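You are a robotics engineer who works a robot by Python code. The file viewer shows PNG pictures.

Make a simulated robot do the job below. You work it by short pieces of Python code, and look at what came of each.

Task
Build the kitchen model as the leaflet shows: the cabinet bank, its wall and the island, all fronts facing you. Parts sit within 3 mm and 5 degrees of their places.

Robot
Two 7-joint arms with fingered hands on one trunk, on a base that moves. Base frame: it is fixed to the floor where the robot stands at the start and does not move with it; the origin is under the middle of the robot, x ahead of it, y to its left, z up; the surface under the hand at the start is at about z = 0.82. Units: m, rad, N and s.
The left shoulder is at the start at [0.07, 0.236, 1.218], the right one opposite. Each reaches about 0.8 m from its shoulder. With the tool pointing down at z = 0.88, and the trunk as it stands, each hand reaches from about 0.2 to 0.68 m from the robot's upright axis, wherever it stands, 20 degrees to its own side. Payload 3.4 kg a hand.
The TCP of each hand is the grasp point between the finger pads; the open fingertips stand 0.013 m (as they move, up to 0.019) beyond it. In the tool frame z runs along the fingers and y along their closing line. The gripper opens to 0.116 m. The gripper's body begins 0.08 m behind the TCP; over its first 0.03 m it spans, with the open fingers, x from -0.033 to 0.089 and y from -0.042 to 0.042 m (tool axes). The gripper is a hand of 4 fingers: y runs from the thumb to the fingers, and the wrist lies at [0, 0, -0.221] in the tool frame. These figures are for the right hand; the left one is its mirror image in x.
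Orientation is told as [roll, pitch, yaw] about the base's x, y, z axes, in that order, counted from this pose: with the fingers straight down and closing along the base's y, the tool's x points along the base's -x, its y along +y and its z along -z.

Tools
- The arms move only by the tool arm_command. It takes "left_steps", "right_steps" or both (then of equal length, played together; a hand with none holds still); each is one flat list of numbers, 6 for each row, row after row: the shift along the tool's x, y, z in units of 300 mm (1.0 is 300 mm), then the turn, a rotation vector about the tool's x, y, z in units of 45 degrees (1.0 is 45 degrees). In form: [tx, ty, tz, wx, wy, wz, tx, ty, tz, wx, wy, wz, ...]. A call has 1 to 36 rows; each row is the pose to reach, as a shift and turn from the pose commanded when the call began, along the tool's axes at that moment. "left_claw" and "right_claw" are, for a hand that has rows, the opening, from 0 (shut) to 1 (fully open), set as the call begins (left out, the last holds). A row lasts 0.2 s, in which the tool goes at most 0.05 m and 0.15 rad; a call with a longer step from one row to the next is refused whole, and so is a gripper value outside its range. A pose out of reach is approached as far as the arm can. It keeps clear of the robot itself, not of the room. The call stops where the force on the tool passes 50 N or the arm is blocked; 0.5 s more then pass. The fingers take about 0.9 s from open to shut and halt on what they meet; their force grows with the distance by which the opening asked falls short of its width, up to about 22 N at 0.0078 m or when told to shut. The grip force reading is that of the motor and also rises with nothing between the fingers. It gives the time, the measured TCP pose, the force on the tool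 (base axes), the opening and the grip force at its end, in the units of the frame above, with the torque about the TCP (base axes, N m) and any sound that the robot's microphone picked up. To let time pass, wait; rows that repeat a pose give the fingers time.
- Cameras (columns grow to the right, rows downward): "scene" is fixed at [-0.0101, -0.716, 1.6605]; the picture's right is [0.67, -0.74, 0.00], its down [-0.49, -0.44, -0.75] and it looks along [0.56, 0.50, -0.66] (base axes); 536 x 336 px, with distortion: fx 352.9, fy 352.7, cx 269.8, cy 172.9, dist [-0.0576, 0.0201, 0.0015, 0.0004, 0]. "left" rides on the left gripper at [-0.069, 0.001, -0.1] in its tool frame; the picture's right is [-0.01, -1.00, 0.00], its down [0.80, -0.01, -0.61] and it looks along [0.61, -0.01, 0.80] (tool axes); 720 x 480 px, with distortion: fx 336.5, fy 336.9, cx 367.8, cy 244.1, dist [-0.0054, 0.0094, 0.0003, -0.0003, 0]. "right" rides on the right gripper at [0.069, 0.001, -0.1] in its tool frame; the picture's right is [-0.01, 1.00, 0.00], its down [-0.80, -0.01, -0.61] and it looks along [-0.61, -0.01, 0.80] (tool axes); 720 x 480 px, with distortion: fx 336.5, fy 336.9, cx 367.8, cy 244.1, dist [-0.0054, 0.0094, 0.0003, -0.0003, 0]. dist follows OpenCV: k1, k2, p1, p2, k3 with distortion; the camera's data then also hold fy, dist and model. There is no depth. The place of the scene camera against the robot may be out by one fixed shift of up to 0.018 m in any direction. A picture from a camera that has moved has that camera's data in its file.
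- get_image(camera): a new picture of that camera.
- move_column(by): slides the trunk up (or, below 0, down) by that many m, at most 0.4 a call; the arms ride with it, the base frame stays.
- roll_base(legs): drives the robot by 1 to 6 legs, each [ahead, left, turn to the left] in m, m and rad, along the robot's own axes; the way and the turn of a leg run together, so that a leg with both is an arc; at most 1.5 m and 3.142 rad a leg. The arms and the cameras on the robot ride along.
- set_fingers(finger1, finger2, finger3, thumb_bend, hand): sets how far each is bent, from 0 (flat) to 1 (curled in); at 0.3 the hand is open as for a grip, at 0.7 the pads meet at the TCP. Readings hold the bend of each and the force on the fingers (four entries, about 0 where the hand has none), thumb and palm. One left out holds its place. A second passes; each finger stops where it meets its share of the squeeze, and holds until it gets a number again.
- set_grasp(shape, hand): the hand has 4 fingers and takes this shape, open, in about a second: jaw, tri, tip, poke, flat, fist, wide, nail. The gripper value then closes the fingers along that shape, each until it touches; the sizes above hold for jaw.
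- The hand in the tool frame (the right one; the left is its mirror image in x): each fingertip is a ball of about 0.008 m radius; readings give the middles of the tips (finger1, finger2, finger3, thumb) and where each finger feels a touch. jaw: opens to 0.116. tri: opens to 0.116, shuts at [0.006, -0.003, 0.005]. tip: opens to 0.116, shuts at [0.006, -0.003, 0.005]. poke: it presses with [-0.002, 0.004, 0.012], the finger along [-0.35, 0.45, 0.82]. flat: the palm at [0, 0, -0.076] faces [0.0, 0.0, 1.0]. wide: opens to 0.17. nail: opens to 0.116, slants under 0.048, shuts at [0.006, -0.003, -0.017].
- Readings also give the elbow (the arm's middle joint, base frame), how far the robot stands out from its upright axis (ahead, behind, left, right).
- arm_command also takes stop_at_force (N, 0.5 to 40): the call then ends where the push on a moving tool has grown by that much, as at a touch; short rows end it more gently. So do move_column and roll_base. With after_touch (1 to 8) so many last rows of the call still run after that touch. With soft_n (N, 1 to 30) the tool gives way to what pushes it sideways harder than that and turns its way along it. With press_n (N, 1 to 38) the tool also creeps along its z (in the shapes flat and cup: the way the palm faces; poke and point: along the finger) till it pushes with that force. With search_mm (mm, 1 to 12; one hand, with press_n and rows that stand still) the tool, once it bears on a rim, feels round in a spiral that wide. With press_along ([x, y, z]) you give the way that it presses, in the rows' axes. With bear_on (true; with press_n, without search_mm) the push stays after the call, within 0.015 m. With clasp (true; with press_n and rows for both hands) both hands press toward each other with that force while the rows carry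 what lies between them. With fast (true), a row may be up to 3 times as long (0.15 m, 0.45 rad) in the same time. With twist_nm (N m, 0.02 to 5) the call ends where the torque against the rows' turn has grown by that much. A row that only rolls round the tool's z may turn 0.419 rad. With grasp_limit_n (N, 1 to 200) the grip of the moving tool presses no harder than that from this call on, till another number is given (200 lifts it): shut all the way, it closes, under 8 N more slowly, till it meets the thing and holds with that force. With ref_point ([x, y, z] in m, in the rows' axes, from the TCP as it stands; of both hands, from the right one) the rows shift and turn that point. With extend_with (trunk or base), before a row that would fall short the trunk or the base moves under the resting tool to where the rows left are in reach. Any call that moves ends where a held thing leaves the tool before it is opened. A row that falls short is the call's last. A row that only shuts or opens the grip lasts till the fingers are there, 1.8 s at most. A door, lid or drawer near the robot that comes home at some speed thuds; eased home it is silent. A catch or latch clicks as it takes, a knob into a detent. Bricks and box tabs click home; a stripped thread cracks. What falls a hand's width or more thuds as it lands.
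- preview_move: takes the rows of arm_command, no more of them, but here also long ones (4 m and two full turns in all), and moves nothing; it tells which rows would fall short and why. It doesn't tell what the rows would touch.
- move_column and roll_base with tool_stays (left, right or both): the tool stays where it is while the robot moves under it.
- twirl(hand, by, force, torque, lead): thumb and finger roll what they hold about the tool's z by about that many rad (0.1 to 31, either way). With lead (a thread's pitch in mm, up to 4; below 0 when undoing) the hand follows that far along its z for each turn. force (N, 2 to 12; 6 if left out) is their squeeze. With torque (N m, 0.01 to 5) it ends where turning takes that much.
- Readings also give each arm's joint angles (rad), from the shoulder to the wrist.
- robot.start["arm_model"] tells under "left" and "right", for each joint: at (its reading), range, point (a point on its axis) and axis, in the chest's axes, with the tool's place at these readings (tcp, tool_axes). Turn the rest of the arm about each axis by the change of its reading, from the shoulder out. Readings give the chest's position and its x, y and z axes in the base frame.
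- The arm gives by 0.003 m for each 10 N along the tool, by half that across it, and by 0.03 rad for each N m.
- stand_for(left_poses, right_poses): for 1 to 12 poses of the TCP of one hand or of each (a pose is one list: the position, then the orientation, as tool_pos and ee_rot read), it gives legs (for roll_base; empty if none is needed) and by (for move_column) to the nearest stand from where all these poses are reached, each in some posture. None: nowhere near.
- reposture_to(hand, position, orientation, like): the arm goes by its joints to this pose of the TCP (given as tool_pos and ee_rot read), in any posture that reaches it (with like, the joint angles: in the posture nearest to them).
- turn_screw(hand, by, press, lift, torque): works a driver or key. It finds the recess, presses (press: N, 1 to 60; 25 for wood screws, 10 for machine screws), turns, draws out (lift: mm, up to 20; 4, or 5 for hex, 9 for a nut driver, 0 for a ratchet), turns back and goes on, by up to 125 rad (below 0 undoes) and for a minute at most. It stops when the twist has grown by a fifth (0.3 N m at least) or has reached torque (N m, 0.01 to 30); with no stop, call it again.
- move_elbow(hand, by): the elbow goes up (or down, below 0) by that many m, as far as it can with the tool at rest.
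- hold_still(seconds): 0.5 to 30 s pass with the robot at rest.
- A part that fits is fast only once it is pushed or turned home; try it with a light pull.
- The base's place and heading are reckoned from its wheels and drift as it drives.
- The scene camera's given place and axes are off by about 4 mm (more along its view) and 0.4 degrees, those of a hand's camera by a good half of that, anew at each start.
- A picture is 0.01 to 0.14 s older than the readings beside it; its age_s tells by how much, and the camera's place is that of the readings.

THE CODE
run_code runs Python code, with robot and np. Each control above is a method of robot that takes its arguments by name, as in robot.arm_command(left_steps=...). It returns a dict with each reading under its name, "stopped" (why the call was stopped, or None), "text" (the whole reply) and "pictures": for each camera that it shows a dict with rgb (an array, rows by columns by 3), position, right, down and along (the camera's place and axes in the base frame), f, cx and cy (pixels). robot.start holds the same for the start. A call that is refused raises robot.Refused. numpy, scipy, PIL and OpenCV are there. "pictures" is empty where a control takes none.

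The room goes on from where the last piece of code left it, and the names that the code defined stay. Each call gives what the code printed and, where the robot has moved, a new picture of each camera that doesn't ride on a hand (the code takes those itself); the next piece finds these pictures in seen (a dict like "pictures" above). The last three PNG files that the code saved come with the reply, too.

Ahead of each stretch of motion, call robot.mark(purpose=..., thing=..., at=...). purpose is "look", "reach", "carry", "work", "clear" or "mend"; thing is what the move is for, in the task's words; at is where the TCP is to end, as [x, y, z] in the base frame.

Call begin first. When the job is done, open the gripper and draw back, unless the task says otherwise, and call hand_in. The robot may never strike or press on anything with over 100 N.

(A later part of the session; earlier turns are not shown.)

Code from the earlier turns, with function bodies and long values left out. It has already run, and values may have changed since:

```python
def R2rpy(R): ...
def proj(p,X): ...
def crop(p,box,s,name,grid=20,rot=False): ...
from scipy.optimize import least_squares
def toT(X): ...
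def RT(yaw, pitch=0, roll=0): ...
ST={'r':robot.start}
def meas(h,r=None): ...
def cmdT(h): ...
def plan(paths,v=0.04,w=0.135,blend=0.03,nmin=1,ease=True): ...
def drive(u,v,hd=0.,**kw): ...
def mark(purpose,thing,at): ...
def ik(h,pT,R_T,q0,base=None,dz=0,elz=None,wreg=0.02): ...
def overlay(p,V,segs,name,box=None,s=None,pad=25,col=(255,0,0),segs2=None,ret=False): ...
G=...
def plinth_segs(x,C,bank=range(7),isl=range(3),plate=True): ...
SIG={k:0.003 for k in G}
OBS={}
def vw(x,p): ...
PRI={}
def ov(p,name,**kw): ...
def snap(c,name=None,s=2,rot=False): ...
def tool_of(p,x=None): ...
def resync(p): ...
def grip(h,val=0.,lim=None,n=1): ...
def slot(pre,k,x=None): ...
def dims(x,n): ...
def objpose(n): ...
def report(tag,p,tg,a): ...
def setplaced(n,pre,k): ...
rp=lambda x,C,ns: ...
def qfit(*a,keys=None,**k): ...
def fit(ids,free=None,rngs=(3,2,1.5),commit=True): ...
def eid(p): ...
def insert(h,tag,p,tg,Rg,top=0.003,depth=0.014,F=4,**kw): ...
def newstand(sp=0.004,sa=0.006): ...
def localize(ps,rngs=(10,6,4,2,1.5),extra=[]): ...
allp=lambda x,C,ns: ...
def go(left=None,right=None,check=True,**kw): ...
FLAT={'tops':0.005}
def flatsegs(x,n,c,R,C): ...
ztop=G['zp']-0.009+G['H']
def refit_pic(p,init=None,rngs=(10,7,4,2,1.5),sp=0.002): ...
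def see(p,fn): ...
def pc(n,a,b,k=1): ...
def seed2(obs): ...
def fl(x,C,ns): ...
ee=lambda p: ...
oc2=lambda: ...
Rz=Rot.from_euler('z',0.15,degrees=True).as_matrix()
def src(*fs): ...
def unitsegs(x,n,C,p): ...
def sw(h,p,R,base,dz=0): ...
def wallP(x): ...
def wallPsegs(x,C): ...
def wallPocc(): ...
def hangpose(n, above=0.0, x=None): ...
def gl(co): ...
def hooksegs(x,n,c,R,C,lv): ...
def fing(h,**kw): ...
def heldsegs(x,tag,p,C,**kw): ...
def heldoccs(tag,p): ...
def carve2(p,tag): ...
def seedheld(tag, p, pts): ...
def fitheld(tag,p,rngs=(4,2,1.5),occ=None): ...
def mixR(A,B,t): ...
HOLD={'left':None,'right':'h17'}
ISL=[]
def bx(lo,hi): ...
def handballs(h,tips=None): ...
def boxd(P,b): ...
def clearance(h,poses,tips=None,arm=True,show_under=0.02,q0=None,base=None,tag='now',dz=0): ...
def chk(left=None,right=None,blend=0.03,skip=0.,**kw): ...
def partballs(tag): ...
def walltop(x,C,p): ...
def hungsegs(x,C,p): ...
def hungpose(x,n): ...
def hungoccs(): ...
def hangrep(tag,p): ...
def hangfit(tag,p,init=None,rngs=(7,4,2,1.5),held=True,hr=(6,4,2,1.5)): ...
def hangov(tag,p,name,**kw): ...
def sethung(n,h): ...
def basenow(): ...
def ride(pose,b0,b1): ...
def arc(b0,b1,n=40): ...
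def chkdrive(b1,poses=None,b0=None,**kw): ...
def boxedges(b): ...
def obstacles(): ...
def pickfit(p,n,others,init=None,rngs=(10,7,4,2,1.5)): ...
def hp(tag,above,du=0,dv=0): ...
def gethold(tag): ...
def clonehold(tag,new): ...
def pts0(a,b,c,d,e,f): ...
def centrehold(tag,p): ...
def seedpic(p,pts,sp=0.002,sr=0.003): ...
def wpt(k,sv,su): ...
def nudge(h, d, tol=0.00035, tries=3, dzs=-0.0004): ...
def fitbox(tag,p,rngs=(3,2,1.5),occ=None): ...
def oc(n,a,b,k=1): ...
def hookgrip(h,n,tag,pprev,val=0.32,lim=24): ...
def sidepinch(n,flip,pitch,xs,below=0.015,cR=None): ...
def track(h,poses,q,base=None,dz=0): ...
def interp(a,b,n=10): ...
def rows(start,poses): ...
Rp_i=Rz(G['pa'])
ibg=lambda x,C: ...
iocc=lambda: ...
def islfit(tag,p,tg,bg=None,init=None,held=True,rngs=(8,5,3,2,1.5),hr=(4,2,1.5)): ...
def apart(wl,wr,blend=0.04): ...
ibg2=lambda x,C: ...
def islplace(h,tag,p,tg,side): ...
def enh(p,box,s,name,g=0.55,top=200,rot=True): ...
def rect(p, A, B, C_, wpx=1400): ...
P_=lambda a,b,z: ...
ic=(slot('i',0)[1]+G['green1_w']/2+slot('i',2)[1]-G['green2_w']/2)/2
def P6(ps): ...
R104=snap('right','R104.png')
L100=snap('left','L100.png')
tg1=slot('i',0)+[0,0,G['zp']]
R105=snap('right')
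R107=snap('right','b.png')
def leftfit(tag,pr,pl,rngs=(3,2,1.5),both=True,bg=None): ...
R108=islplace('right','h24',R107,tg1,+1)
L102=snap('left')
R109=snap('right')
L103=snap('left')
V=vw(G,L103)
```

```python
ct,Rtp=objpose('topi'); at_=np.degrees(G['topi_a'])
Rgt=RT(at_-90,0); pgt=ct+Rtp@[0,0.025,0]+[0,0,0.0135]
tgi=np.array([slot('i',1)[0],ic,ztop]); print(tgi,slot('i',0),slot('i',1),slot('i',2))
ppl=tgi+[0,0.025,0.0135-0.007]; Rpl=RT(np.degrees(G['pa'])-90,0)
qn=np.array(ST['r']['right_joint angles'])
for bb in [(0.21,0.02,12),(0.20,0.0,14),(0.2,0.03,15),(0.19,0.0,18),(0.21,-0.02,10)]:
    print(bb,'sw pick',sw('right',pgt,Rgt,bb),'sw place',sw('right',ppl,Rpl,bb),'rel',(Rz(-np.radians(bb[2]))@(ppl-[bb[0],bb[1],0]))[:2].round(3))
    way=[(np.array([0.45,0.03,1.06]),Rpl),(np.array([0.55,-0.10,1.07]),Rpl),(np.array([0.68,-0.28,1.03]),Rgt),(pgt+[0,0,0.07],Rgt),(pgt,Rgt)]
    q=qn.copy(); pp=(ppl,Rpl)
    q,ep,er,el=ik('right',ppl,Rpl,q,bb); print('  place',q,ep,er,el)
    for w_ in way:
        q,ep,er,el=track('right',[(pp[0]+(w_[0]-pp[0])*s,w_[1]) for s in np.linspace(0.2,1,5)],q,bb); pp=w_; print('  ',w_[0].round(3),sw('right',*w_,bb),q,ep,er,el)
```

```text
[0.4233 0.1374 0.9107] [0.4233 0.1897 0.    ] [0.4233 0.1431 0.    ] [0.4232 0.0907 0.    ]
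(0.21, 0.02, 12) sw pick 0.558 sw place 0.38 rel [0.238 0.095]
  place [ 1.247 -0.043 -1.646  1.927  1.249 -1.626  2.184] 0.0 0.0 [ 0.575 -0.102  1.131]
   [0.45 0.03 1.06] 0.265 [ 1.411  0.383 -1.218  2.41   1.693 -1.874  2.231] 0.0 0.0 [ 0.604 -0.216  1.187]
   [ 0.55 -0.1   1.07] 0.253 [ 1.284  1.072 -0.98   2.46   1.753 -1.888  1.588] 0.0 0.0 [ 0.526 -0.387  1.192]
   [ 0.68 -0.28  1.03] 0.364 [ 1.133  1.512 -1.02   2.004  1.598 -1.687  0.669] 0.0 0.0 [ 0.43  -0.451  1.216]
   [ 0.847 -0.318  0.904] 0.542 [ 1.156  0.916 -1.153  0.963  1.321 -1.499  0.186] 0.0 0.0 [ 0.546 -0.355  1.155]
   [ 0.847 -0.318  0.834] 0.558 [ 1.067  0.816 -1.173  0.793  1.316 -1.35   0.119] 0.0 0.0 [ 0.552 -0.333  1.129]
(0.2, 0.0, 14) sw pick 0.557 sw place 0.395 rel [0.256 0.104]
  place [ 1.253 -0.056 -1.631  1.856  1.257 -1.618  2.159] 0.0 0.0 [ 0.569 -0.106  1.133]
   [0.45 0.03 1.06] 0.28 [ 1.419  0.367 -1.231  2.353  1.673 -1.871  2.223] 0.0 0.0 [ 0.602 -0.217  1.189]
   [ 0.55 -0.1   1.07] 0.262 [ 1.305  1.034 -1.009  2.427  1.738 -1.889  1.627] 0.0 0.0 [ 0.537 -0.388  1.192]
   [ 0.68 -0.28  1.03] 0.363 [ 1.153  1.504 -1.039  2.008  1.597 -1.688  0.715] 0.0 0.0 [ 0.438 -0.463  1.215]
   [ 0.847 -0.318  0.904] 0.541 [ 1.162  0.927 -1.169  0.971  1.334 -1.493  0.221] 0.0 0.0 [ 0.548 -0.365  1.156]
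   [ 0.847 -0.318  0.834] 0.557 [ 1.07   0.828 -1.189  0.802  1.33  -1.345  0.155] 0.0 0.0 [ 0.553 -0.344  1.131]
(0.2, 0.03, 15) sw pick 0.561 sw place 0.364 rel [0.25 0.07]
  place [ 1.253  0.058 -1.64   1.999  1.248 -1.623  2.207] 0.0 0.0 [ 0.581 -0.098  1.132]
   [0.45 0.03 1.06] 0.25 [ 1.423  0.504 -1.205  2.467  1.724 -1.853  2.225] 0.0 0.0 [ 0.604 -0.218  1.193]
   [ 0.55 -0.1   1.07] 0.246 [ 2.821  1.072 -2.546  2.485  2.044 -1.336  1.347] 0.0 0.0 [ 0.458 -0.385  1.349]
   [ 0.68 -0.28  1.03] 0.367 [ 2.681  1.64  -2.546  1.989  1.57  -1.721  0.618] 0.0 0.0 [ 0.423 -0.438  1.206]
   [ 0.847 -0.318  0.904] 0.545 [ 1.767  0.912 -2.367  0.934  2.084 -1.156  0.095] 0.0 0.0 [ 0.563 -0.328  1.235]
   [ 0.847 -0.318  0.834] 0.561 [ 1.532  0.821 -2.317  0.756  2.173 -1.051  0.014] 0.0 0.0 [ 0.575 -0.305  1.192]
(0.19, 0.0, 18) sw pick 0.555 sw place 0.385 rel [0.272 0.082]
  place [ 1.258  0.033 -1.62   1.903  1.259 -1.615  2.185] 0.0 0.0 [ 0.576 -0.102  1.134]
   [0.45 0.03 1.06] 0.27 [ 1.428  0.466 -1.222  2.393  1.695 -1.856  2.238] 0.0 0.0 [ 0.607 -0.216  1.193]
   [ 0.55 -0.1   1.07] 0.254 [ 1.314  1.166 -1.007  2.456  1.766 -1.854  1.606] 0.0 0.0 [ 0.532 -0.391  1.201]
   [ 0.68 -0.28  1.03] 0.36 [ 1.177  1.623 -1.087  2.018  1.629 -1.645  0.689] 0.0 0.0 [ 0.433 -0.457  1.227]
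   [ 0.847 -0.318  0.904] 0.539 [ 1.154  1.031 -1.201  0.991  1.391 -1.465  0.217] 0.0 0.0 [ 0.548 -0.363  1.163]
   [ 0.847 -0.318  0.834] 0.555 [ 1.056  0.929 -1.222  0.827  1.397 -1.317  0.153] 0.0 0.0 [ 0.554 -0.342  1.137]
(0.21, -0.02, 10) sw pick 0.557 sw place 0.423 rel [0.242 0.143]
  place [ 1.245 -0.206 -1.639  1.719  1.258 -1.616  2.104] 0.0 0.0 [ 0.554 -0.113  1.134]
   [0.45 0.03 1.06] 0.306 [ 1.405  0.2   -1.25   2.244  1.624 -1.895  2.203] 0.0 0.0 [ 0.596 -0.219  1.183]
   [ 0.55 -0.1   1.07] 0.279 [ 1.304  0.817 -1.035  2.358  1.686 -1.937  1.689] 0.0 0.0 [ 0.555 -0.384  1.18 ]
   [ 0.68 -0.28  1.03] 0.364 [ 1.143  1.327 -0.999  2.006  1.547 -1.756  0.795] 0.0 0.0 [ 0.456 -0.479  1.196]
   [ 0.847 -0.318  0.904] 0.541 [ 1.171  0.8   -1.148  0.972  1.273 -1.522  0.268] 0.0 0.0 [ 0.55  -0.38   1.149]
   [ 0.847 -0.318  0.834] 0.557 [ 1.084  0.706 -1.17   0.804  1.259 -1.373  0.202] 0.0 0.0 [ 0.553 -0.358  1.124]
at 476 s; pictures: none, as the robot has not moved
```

```python
B1=(0.205,-0.01,12.); b0=basenow()
print(sw('right',pgt,Rgt,B1),sw('right',ppl,Rpl,B1), 'elbow T',toT(np.array(ST['r']['right_elbow'])))
hov=(pgt+[0,0,0.08],Rgt); pre=ride(hov,B1,b0); print(pre[0],np.degrees(R2rpy(pre[1])))
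t1,R1_=resync(R109)
setplaced('green1','i',0); ISL.append('green1'); HOLD['right']=None
pathr=[(t1+[0,0,0.06],R1_),(np.array([0.445,0.04,0.985]),R1_),(np.array([0.482,-0.08,0.99]),mixR(R1_,pre[1],0.3)),(np.array([0.52,-0.19,0.985]),mixR(R1_,pre[1],0.5)),(np.array([0.65,-0.31,0.95]),pre[1]),pre]
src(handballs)
tipsopen=np.array([[0.019,0.0475,0.005],[-0.019,0.0475,0.005],[-0.019,-0.0475,0.005],[0.019,-0.0475,0.005]])
chk(right=pathr,blend=0.025,show_under=0.04,tips=tipsopen)
S,n=plan({'right':pathr},0.025,0.1,0.025)
r=robot.preview_move(right_steps=rows(cmdT('right'),S['right'][:36])); print(n,r['text'][:200])
print([sw('right',p_,R_,b0) for p_,R_ in S['right'][5:22]])
chkdrive(B1,{'right':pre})
print(ride(cmdT('left'),b0,B1)[0])
```

```text
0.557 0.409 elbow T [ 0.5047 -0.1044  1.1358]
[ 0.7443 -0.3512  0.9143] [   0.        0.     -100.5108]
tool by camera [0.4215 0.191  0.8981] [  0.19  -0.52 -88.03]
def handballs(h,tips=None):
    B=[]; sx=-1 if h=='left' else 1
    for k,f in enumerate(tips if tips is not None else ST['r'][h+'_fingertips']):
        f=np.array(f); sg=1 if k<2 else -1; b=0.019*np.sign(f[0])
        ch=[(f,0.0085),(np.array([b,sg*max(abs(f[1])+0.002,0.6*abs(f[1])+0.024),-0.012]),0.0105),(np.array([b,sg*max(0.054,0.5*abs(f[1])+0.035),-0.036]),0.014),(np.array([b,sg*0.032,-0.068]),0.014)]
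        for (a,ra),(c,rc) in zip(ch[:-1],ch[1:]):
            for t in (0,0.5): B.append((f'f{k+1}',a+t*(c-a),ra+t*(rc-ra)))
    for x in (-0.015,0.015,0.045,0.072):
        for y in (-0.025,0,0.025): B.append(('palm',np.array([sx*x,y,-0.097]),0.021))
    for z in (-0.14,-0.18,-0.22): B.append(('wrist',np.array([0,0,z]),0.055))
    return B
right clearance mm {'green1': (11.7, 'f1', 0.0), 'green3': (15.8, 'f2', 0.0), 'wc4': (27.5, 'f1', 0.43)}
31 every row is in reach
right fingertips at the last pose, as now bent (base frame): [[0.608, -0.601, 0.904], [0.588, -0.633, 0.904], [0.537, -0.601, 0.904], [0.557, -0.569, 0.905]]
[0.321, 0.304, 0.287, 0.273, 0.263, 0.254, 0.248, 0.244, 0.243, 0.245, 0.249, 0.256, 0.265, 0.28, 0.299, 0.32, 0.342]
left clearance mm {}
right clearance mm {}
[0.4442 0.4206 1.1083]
at 476 s; pictures: scene
```

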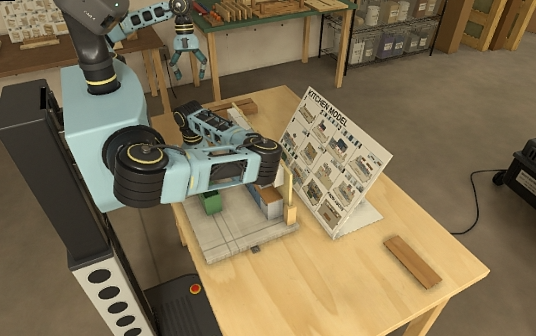

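```python
pathr=[(t1+[0,0,0.06],R1_),(np.array([0.448,0.04,0.985]),R1_),(np.array([0.487,-0.08,0.99]),mixR(R1_,pre[1],0.3)),(np.array([0.528,-0.19,0.985]),mixR(R1_,pre[1],0.5)),(np.array([0.65,-0.31,0.95]),pre[1]),pre]
chk(right=pathr,blend=0.025,show_under=0.04,tips=tipsopen)
mark('clear','island 1-door cabinet',t1+[0,0,0.06])
grip('right',0.68)
mark('reach','island worktop',pgt)
go(right=pathr,v=0.033,w=0.12,blend=0.025)
L104=snap('left'); see(L104,lambda x,C:allp(x,C,ISL))
for i in range(6): G[eid(L104)+str(i)]=ee(L100)[i]
ov(L104,'a.png')
```

```text
right clearance mm {'green1': (11.7, 'f1', 0.0), 'green3': (15.8, 'f2', 0.0), 'wc4': (22.9, 'f1', 0.43), 'wall': (38.8, 'f1', 0.49)}
right T [0.4219 0.1906 0.897 ] rpy [ -0.2  -0.2 -88.1] F [-0.5  0.4  0.4] Tq [-0.02  0.02  0.  ] open 0.0767 gf 0.0 q [1.241, -0.072, -1.712, 1.845, 1.225, -1.553, 1.911] stop None
tips [[0.0192, 0.0478, 0.0042], [-0.0191, 0.0465, 0.0046], [-0.0191, -0.0466, 0.0047], [0.0185, -0.047, 0.0039]] ff [0.1, 0.0, 0.0, 0.1, 0.0, 0.1]
!! off by right 0.0073
NOTE ["right joints allow a turn about the tool's z of: [2.618, -3.142]", 'stops so far: 1, the hardest at 56 N']
right T [ 0.7414 -0.3539  0.9082] rpy [  -0.3    0.6 -101.1] F [-0.7 -0.1  0.7] Tq [-0.    0.01 -0.02] open 0.077 gf 0.1 q [1.278, 0.887, -1.381, 0.955, 1.452, -1.433, 0.251] stop None
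pic 236 left
at 483 s; pictures: scene, a.png
```

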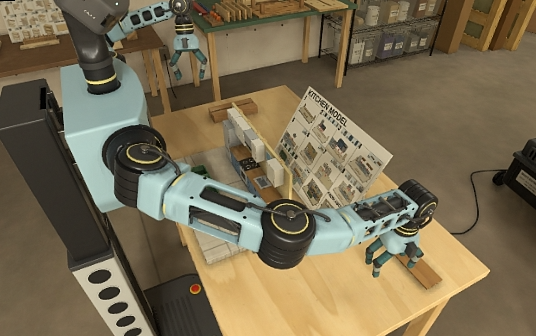

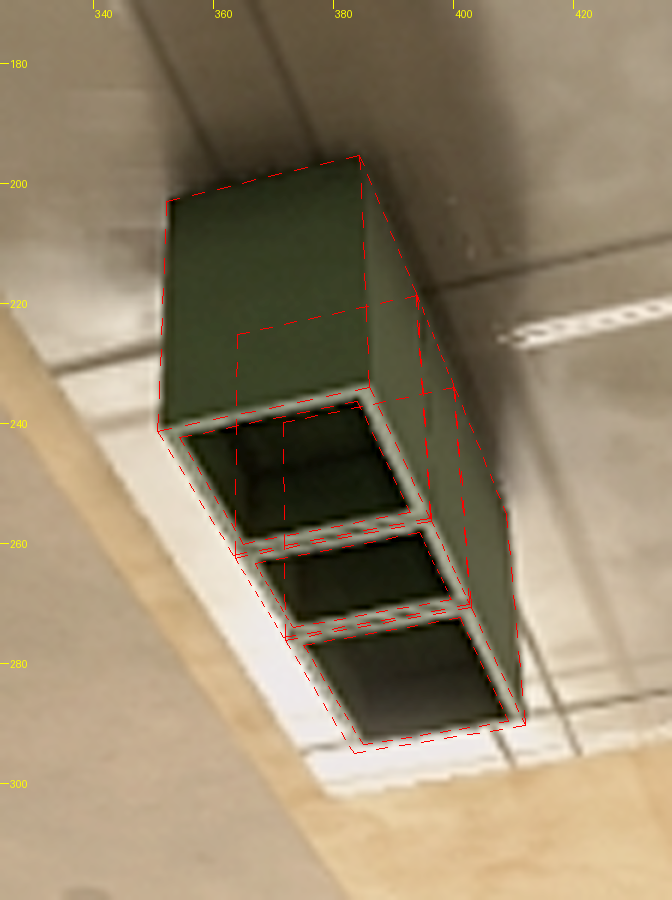

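```python
drive(*B1); newstand(0.006,0.01)
L105=snap('left','b.png'); R110=snap('right','c.png')
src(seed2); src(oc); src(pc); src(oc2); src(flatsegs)
```

```text
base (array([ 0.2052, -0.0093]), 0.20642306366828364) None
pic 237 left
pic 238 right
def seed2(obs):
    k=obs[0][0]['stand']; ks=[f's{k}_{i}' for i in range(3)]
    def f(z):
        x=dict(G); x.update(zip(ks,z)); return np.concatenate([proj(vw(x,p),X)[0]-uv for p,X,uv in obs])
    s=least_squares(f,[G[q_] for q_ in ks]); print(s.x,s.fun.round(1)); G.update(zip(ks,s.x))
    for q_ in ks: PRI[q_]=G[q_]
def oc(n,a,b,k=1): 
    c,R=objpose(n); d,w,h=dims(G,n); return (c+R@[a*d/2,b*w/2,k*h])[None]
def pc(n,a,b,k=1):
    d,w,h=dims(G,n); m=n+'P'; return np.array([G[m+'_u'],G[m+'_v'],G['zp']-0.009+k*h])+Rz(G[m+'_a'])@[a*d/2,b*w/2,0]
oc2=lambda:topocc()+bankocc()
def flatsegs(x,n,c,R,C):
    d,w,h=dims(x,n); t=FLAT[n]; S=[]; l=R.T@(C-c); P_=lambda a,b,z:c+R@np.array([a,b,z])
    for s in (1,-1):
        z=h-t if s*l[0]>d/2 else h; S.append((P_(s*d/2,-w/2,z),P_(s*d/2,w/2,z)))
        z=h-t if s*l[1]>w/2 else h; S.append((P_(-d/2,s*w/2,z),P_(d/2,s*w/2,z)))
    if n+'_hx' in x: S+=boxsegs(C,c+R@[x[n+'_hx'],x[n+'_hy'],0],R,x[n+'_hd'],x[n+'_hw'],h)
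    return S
at 485 s; pictures: scene, b.png, c.png
```

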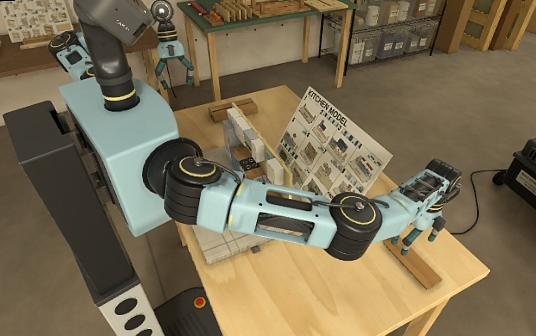

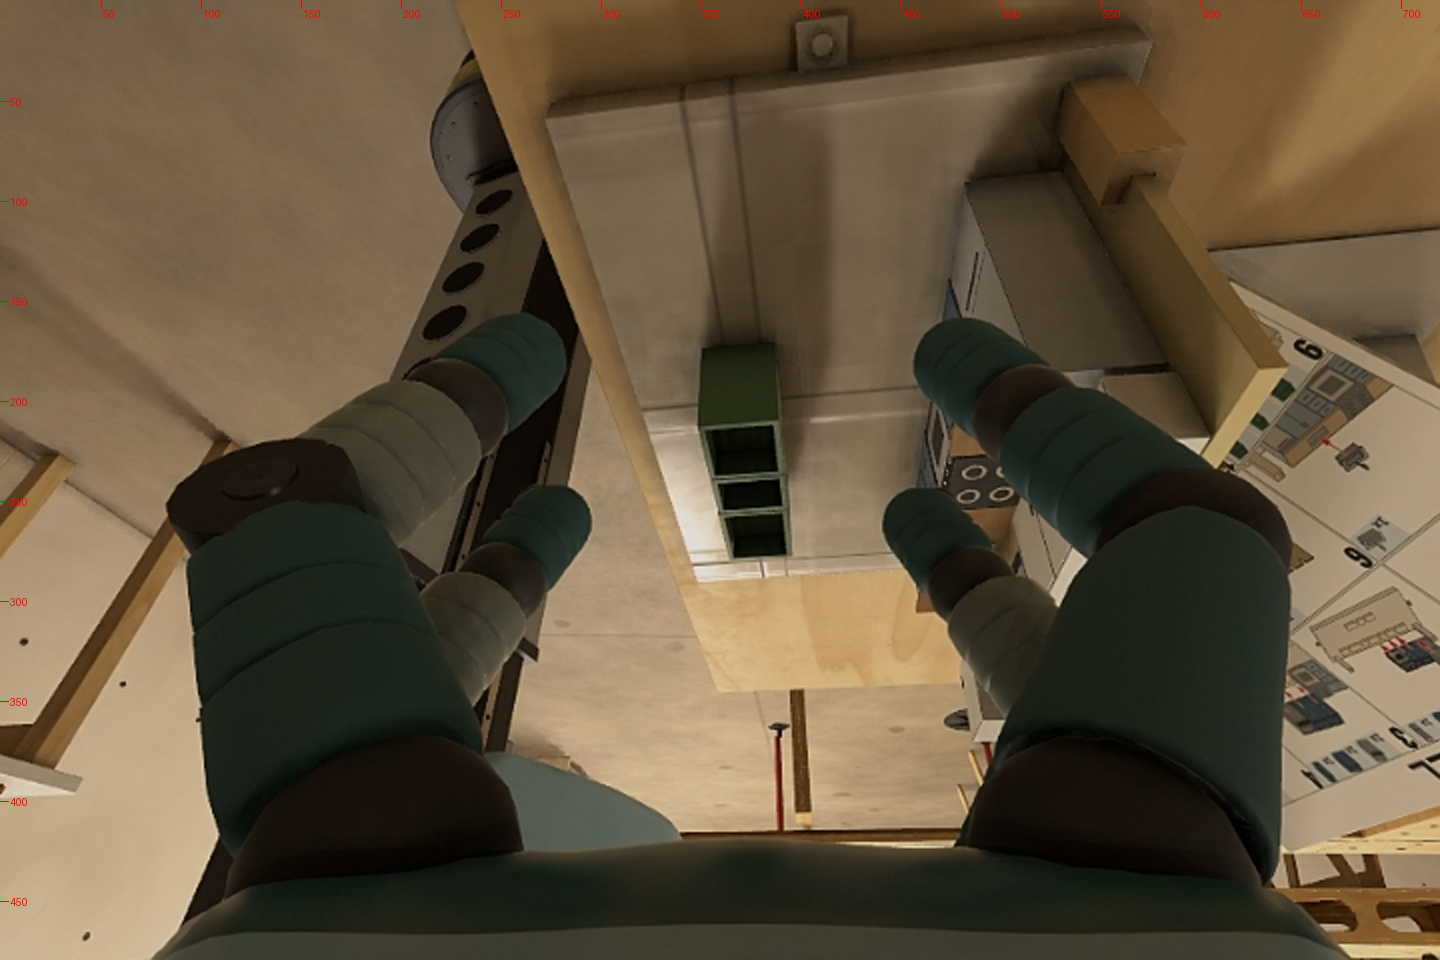

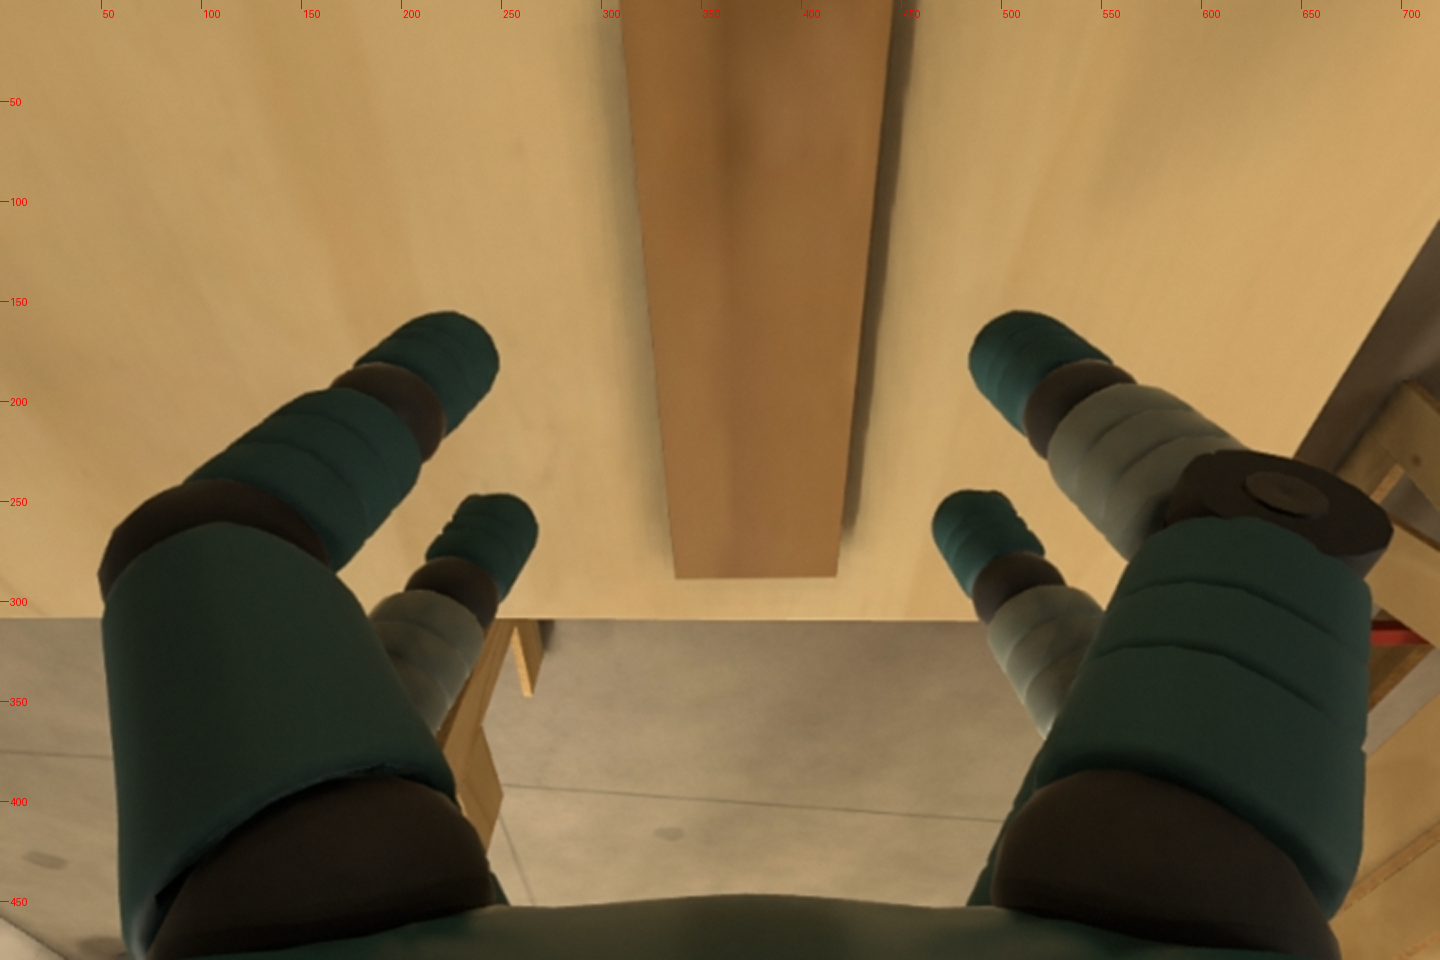

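```python
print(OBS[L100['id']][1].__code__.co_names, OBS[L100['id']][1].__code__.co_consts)
L105['occ']=lambda:iocc()+oc2()+hungoccs()
see(L105,lambda x,C:allp(x,C,ISL)+OBS[L100['id']][1](x,C)[:0]); L105['occ']=lambda:iocc()+oc2()+hungoccs()
see(R110,lambda x,C:fl(x,C,['topi']))
for i in range(6): G[eid(L105)+str(i)]=ee(L100)[i]
ov(L105,'a.png'); ov(R110,'b.png',box=(200,0,560,340),s=2)
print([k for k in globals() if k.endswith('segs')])
```

```text
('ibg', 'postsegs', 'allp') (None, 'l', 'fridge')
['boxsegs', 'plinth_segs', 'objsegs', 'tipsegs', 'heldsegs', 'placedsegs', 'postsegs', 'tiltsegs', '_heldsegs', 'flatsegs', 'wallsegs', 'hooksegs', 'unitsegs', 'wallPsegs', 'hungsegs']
at 485 s; pictures: a.png, b.png
```

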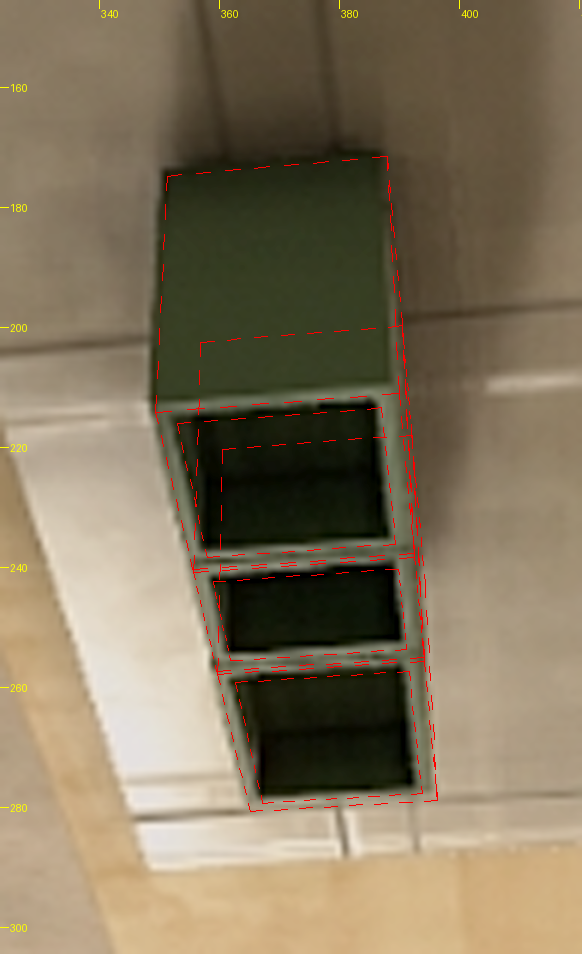

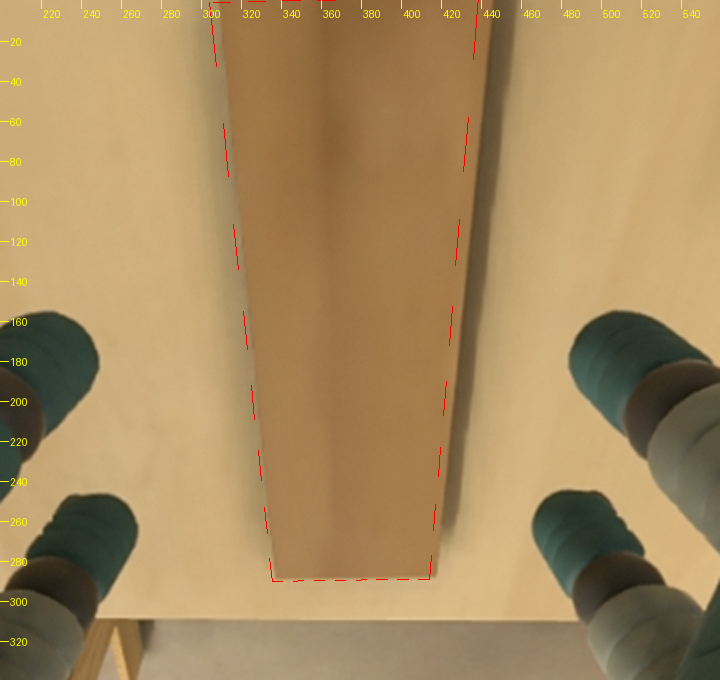

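```python
OBS[L105['id']]=(L105,OBS[L100['id']][1])
for i in range(6): PRI[eid(L105)+str(i)]=ee(L100)[i]; SIG[eid(L105)+str(i)]=0.0005
localize([L105],rngs=(3,2,1.5)); print(np.round(ee(L105),4),basenow())
refit_pic(R110,rngs=(8,5,3,2,1.5))
ov(L105,'a.png'); ov(R110,'b.png',box=(200,0,560,340),s=2)
t,Rt=tool_of(R110); print(t,np.degrees(R2rpy(Rt)),pgt)
print([ (k,np.round(v,4)) for k,v in G.items() if k.startswith('topi')])
```

```text
n 466 med px 0.25
stand 14 tool shift mm [ 1.3 -1.5 -0. ] dheading deg 0.01
[-0.0006 -0.0001 -0.0009 -0.0009  0.0001  0.0012] (np.float64(0.20638419076860565), np.float64(-0.010744023113608338), np.float64(11.817506025066288))
n 90 med px 0.14
e [-0.0031, 0.0002, 0.0054, 0.0002, -0.0006, 0.0013]
[ 0.8413 -0.3296  0.9052] [ -0.3542   0.4689 -89.3332] [ 0.8474 -0.3177  0.8343]
[('topi_u', np.float64(0.8481)), ('topi_v', np.float64(-0.3427)), ('topi_a', np.float64(0.0276)), ('topi_w', np.float64(0.1691)), ('topi_d', np.float64(0.0565)), ('topi_h', np.float64(0.012))]
at 485 s; pictures: a.png, b.png
```

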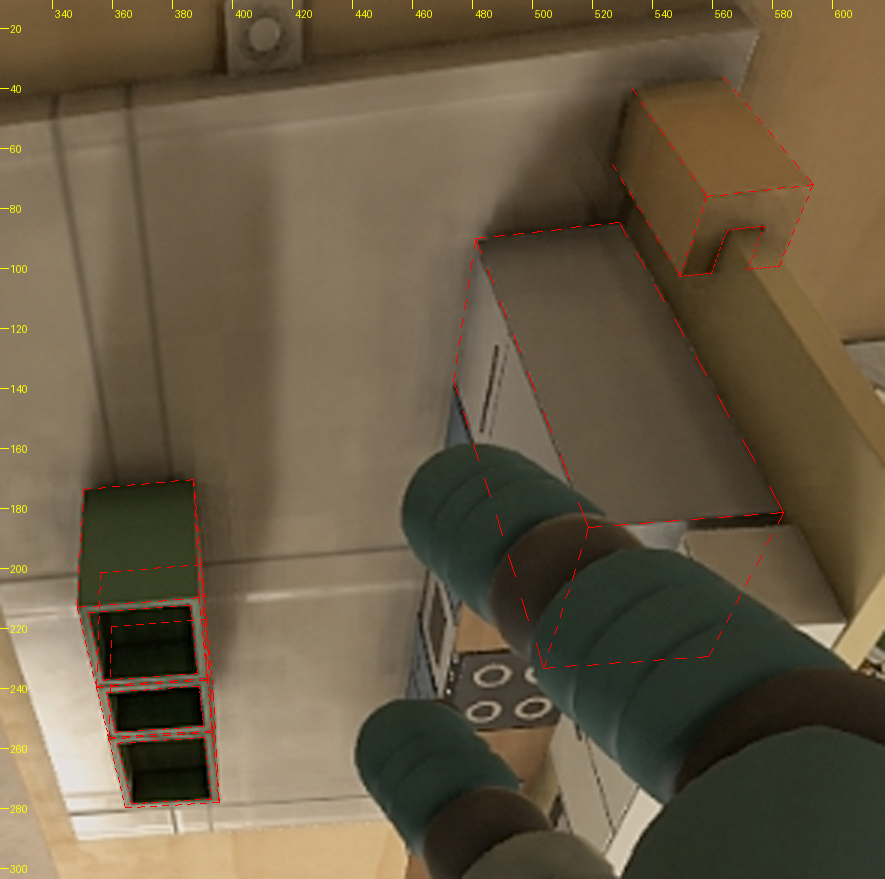

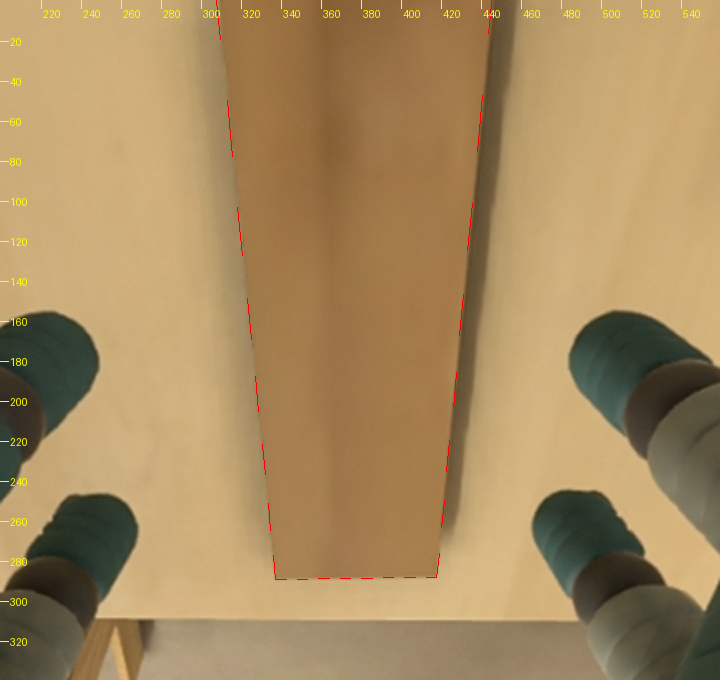

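```python
resync(R110)
go(right=[(pgt+[0,0,0.04],Rgt),(pgt+[0,0,0.011],Rgt)],v=0.025,blend=0.015,hold=1,quiet=True)
R111=snap('right'); see(R111,lambda x,C:fl(x,C,['topi'])); refit_pic(R111,init=ee(R110),rngs=(10,6,3,2,1.5))
t,Rt=tool_of(R111); print(((t-pgt)*1000).round(1),np.degrees(R2rpy(Rt)).round(2),np.degrees(R2rpy(Rgt)).round(2),meas('right')[0]); ov(R111,'a.png',box=(120,0,620,380),s=2)
```

```text
tool by camera [ 0.8413 -0.3296  0.9052] [ -0.35   0.47 -89.33]
!! off by right 0.007
NOTE ["right joints allow a turn about the tool's z of: [2.793, -3.142]", 'stops so far: 1, the hardest at 56 N']
pic 239 right
n 119 med px 0.22
e [-0.0023, 0.0018, 0.004, -0.0, -0.0008, 0.0013]
[ 0.1  1.  12.7] [  0.16   0.13 -88.39] [  0.     0.   -88.42] [ 0.8518 -0.3137  0.8492]
at 486 s; pictures: scene, a.png
```

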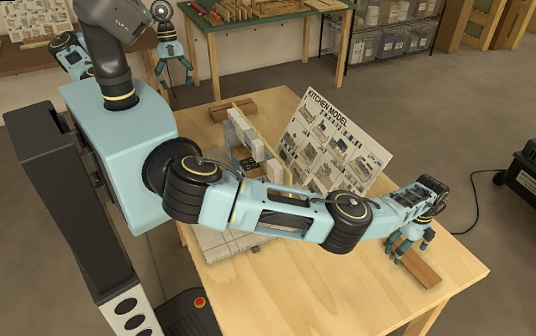

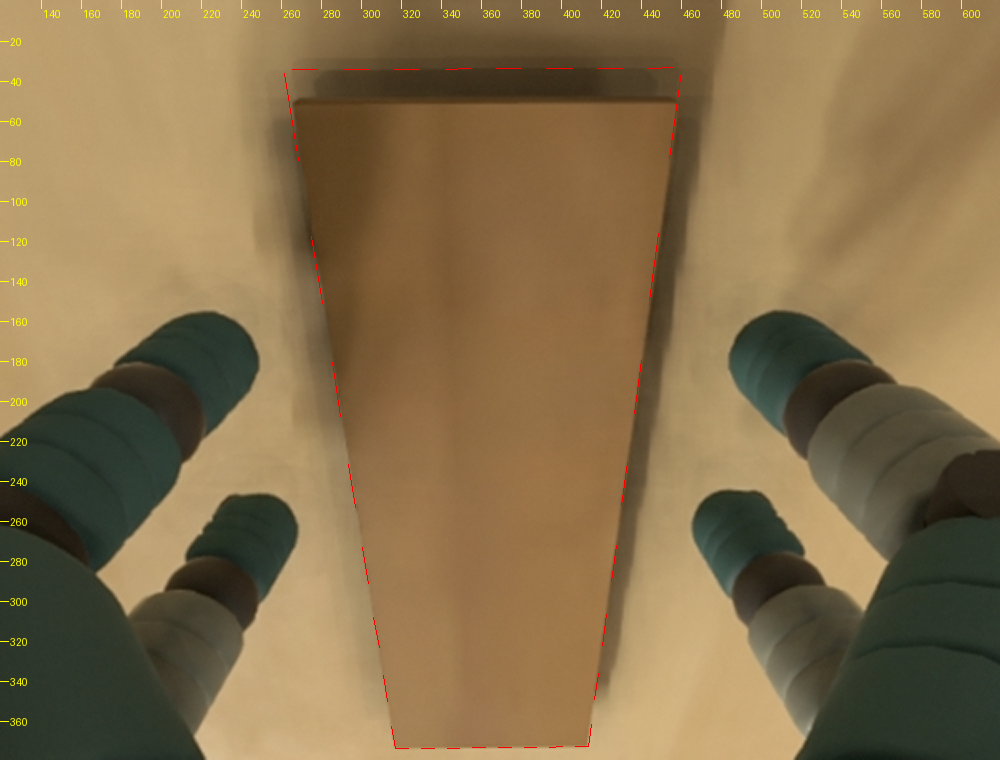

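```python
crop(R111,(255,30,300,75),'a.png') if False else None
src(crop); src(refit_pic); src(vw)
def cornerfit(p,obs,extra=[]):
    ks=[eid(p)+str(i) for i in range(6)]+extra
    def f(z):
        x=dict(G); x.update(zip(ks,z)); r=[proj(vw(x,p),X(x))[0]-uv for X,uv in obs]
        return np.r_[np.concatenate(r),z[:3]/0.01,z[3:6]/0.003]
    s=least_squares(f,[G[k] for k in ks]); print(s.x.round(4),s.fun.round(2)); return dict(zip(ks,s.x))
def tc(a,b): return lambda x:(np.array([x['topi_u'],x['topi_v'],x['zt']+x['topi_h']])+Rz(x['topi_a'])@[a*x['topi_d']/2,b*x['topi_w']/2,0])[None]
obs=[(tc(-1,1),(266,51)),(tc(1,1),(457.5,50.5)),(tc(-1,-1),(317,373)),(tc(1,-1),(413.5,372))]
z1=cornerfit(R111,obs); z2=cornerfit(R111,obs,['topi_w'])
```

```text
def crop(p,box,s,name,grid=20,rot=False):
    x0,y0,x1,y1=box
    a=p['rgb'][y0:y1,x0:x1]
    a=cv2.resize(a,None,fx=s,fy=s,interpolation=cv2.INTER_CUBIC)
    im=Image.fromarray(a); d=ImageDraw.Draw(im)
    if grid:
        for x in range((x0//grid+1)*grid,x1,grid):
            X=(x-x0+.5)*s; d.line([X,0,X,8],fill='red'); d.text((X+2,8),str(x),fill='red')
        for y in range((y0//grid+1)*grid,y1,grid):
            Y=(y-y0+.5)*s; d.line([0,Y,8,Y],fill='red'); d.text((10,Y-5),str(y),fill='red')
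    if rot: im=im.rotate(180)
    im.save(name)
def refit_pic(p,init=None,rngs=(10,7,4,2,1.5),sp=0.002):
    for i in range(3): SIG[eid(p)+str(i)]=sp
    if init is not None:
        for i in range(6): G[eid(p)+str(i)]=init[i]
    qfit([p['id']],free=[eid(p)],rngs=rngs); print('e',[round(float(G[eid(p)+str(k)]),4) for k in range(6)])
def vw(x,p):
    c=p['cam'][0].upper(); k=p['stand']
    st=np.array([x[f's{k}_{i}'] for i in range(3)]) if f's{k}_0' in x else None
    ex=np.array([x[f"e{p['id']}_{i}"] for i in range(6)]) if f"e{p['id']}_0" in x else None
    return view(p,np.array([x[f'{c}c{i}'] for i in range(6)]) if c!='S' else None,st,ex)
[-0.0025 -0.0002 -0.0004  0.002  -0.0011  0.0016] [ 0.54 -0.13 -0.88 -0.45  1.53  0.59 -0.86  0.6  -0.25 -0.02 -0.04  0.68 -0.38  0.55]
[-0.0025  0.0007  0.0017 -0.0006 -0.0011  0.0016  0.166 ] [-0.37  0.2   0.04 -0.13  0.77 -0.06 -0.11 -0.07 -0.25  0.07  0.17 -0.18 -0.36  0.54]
at 486 s; pictures: none, as the robot has not moved
```

```python
G.update({k:v for k,v in z2.items() if k!='topi_w'})
crop(R111,(255,30,470,80),5,'c.png')
# which pictures depend on topi?
ids=[]
for i,(p,fn) in OBS.items():
    try:
        C=vw(G,p)['position']; a=fn(G,C); x=dict(G); x['topi_w']+=0.01; b_=fn(x,C)
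        if any(np.abs(np.array(u[0])-np.array(v[0])).max()>1e-6 for u,v in zip(a,b_)): ids.append((i,p['cam'],round(float(np.linalg.norm(C-objpose('topi')[0])),2)))
    except Exception as ex: pass
print(ids, SIG['topi_w'],PRI['topi_w'],SIG['topi_d'],PRI['topi_d'])
V=vw(G,R104); overlay(R104,V,fl(G,V['position'],['topi']),'a.png',box=(290,220,530,300),s=5)
V=vw(G,R105); overlay(R105,V,fl(G,V['position'],['topi']),'b.png',box=(265,280,560,370),s=4)
print(dims(G,'green1'),dims(G,'green3'),dims(G,'green2'))
for n in ISL: print(n,G[n+'P_u'],G[n+'P_v'],np.degrees(G[n+'P_a']))
for n in ('topl','topr','top1','top2'):
    if n+'_w' in G: print(n,dims(G,n))
print(FLAT)
```

```text
Traceback (most recent call last):
  File "code288", line 10, in <module>
    print(ids, SIG['topi_w'],PRI['topi_w'],SIG['topi_d'],PRI['topi_d'])
                             ~~~^^^^^^^^^^
KeyError: 'topi_w'
at 486 s; pictures: c.png
```

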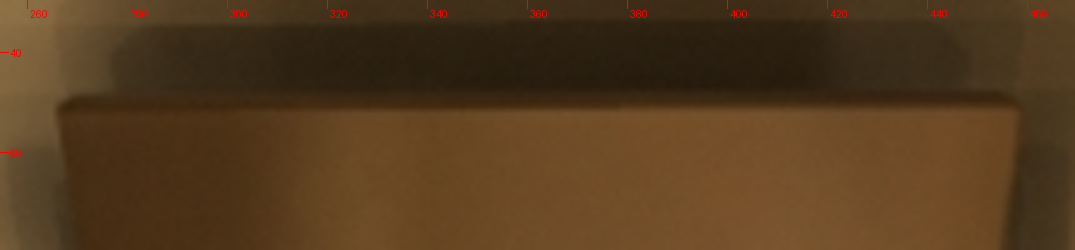

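```python
print(ids, SIG['topi_w'],SIG['topi_d'],SIG['topi_h'])
V=vw(G,R104); overlay(R104,V,fl(G,V['position'],['topi']),'a.png',box=(290,220,530,300),s=5)
V=vw(G,R105); overlay(R105,V,fl(G,V['position'],['topi']),'b.png',box=(265,280,560,370),s=4)
print(dims(G,'green1'),dims(G,'green3'),dims(G,'green2'))
for n in ISL: print(n,G[n+'P_u'],G[n+'P_v'],np.degrees(G[n+'P_a']))
print(FLAT)
for n in FLAT: print(n,np.round(dims(G,n),4))
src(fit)
```

```text
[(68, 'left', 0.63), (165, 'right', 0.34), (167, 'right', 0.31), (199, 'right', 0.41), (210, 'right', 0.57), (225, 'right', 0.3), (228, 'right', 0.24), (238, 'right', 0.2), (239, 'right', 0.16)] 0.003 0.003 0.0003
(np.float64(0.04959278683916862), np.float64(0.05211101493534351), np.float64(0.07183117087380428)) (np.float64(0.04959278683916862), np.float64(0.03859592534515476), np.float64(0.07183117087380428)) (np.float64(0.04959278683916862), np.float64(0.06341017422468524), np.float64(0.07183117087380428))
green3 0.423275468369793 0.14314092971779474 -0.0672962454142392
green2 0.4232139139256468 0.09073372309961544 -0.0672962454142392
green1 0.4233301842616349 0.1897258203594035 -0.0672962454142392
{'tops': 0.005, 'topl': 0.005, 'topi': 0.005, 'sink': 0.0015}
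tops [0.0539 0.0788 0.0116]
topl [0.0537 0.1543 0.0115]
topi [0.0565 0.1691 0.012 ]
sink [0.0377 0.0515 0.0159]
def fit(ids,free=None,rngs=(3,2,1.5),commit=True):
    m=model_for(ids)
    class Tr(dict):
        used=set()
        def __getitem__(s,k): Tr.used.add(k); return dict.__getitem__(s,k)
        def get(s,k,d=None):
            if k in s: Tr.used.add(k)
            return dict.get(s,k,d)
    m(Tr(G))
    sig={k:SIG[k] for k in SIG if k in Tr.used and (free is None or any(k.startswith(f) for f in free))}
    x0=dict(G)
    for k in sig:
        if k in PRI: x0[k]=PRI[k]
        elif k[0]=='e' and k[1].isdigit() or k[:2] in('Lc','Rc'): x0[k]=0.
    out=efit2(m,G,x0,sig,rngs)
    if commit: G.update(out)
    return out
at 486 s; pictures: a.png, b.png
```

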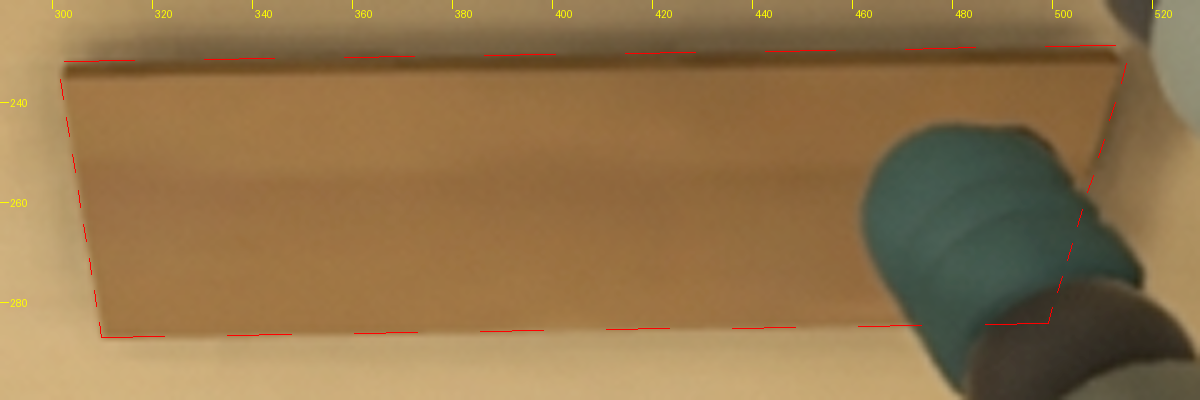

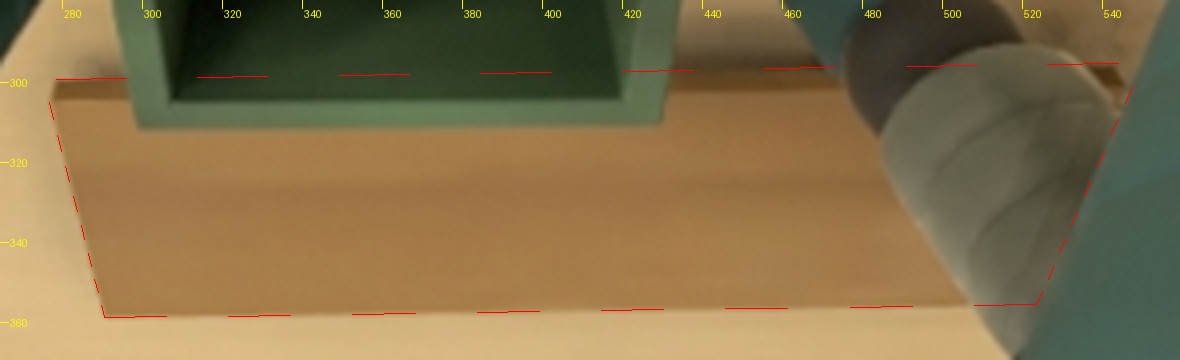

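```python
old={k:G[k] for k in G if k.startswith('topi')}
G['topi_w']=0.166; G['topi_h']=0.0116; G['topi_d']=0.0556
OBS[228]=(R105,lambda x,C:rp(x,C,['green1'])+fl(x,C,['topi']))
for i in range(3): SIG[eid(R111)+str(i)]=0.003; SIG[eid(R110)+str(i)]=0.003
qfit([239],free=[eid(R111)],rngs=(3,2,1.5)); qfit([238],free=[eid(R110)],rngs=(4,3,2,1.5))
qfit([165,167,225,228,238,239],free=['topi_u','topi_v','topi_a','topi_w','topi_d',eid(R110),eid(R111)],rngs=(2.5,2,1.5,1.2),keys=['topi'])
print(np.round(ee(R110),4),np.round(ee(R111),4))
t,Rt=tool_of(R111); print(t,np.degrees(R2rpy(Rt)).round(2),meas('right')[0]); ov(R111,'c.png',box=(220,20,520,390),s=3)
V=vw(G,R104); overlay(R104,V,fl(G,V['position'],['topi']),'a.png',box=(290,220,530,300),s=5)
V=vw(G,R105); overlay(R105,V,fl(G,V['position'],['topi']),'b.png',box=(265,280,560,370),s=4)
```

```text
n 90 med px 0.11
n 90 med px 0.15
n 1770 med px 0.19 topi_u=0.8490(0.1) topi_v=-0.3427(0.1) topi_a=1.26deg(0.06) topi_w=0.1688(0.2) topi_d=0.0577(0.1)
[-0.0023 -0.0007  0.0009 -0.     -0.      0.0001] [-0.0013 -0.0007 -0.0006  0.0008  0.0001 -0.0001]
[ 0.8483 -0.312   0.8493] [  0.17   0.08 -88.48] [ 0.8518 -0.3137  0.8492]
at 486 s; pictures: c.png, a.png, b.png
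```

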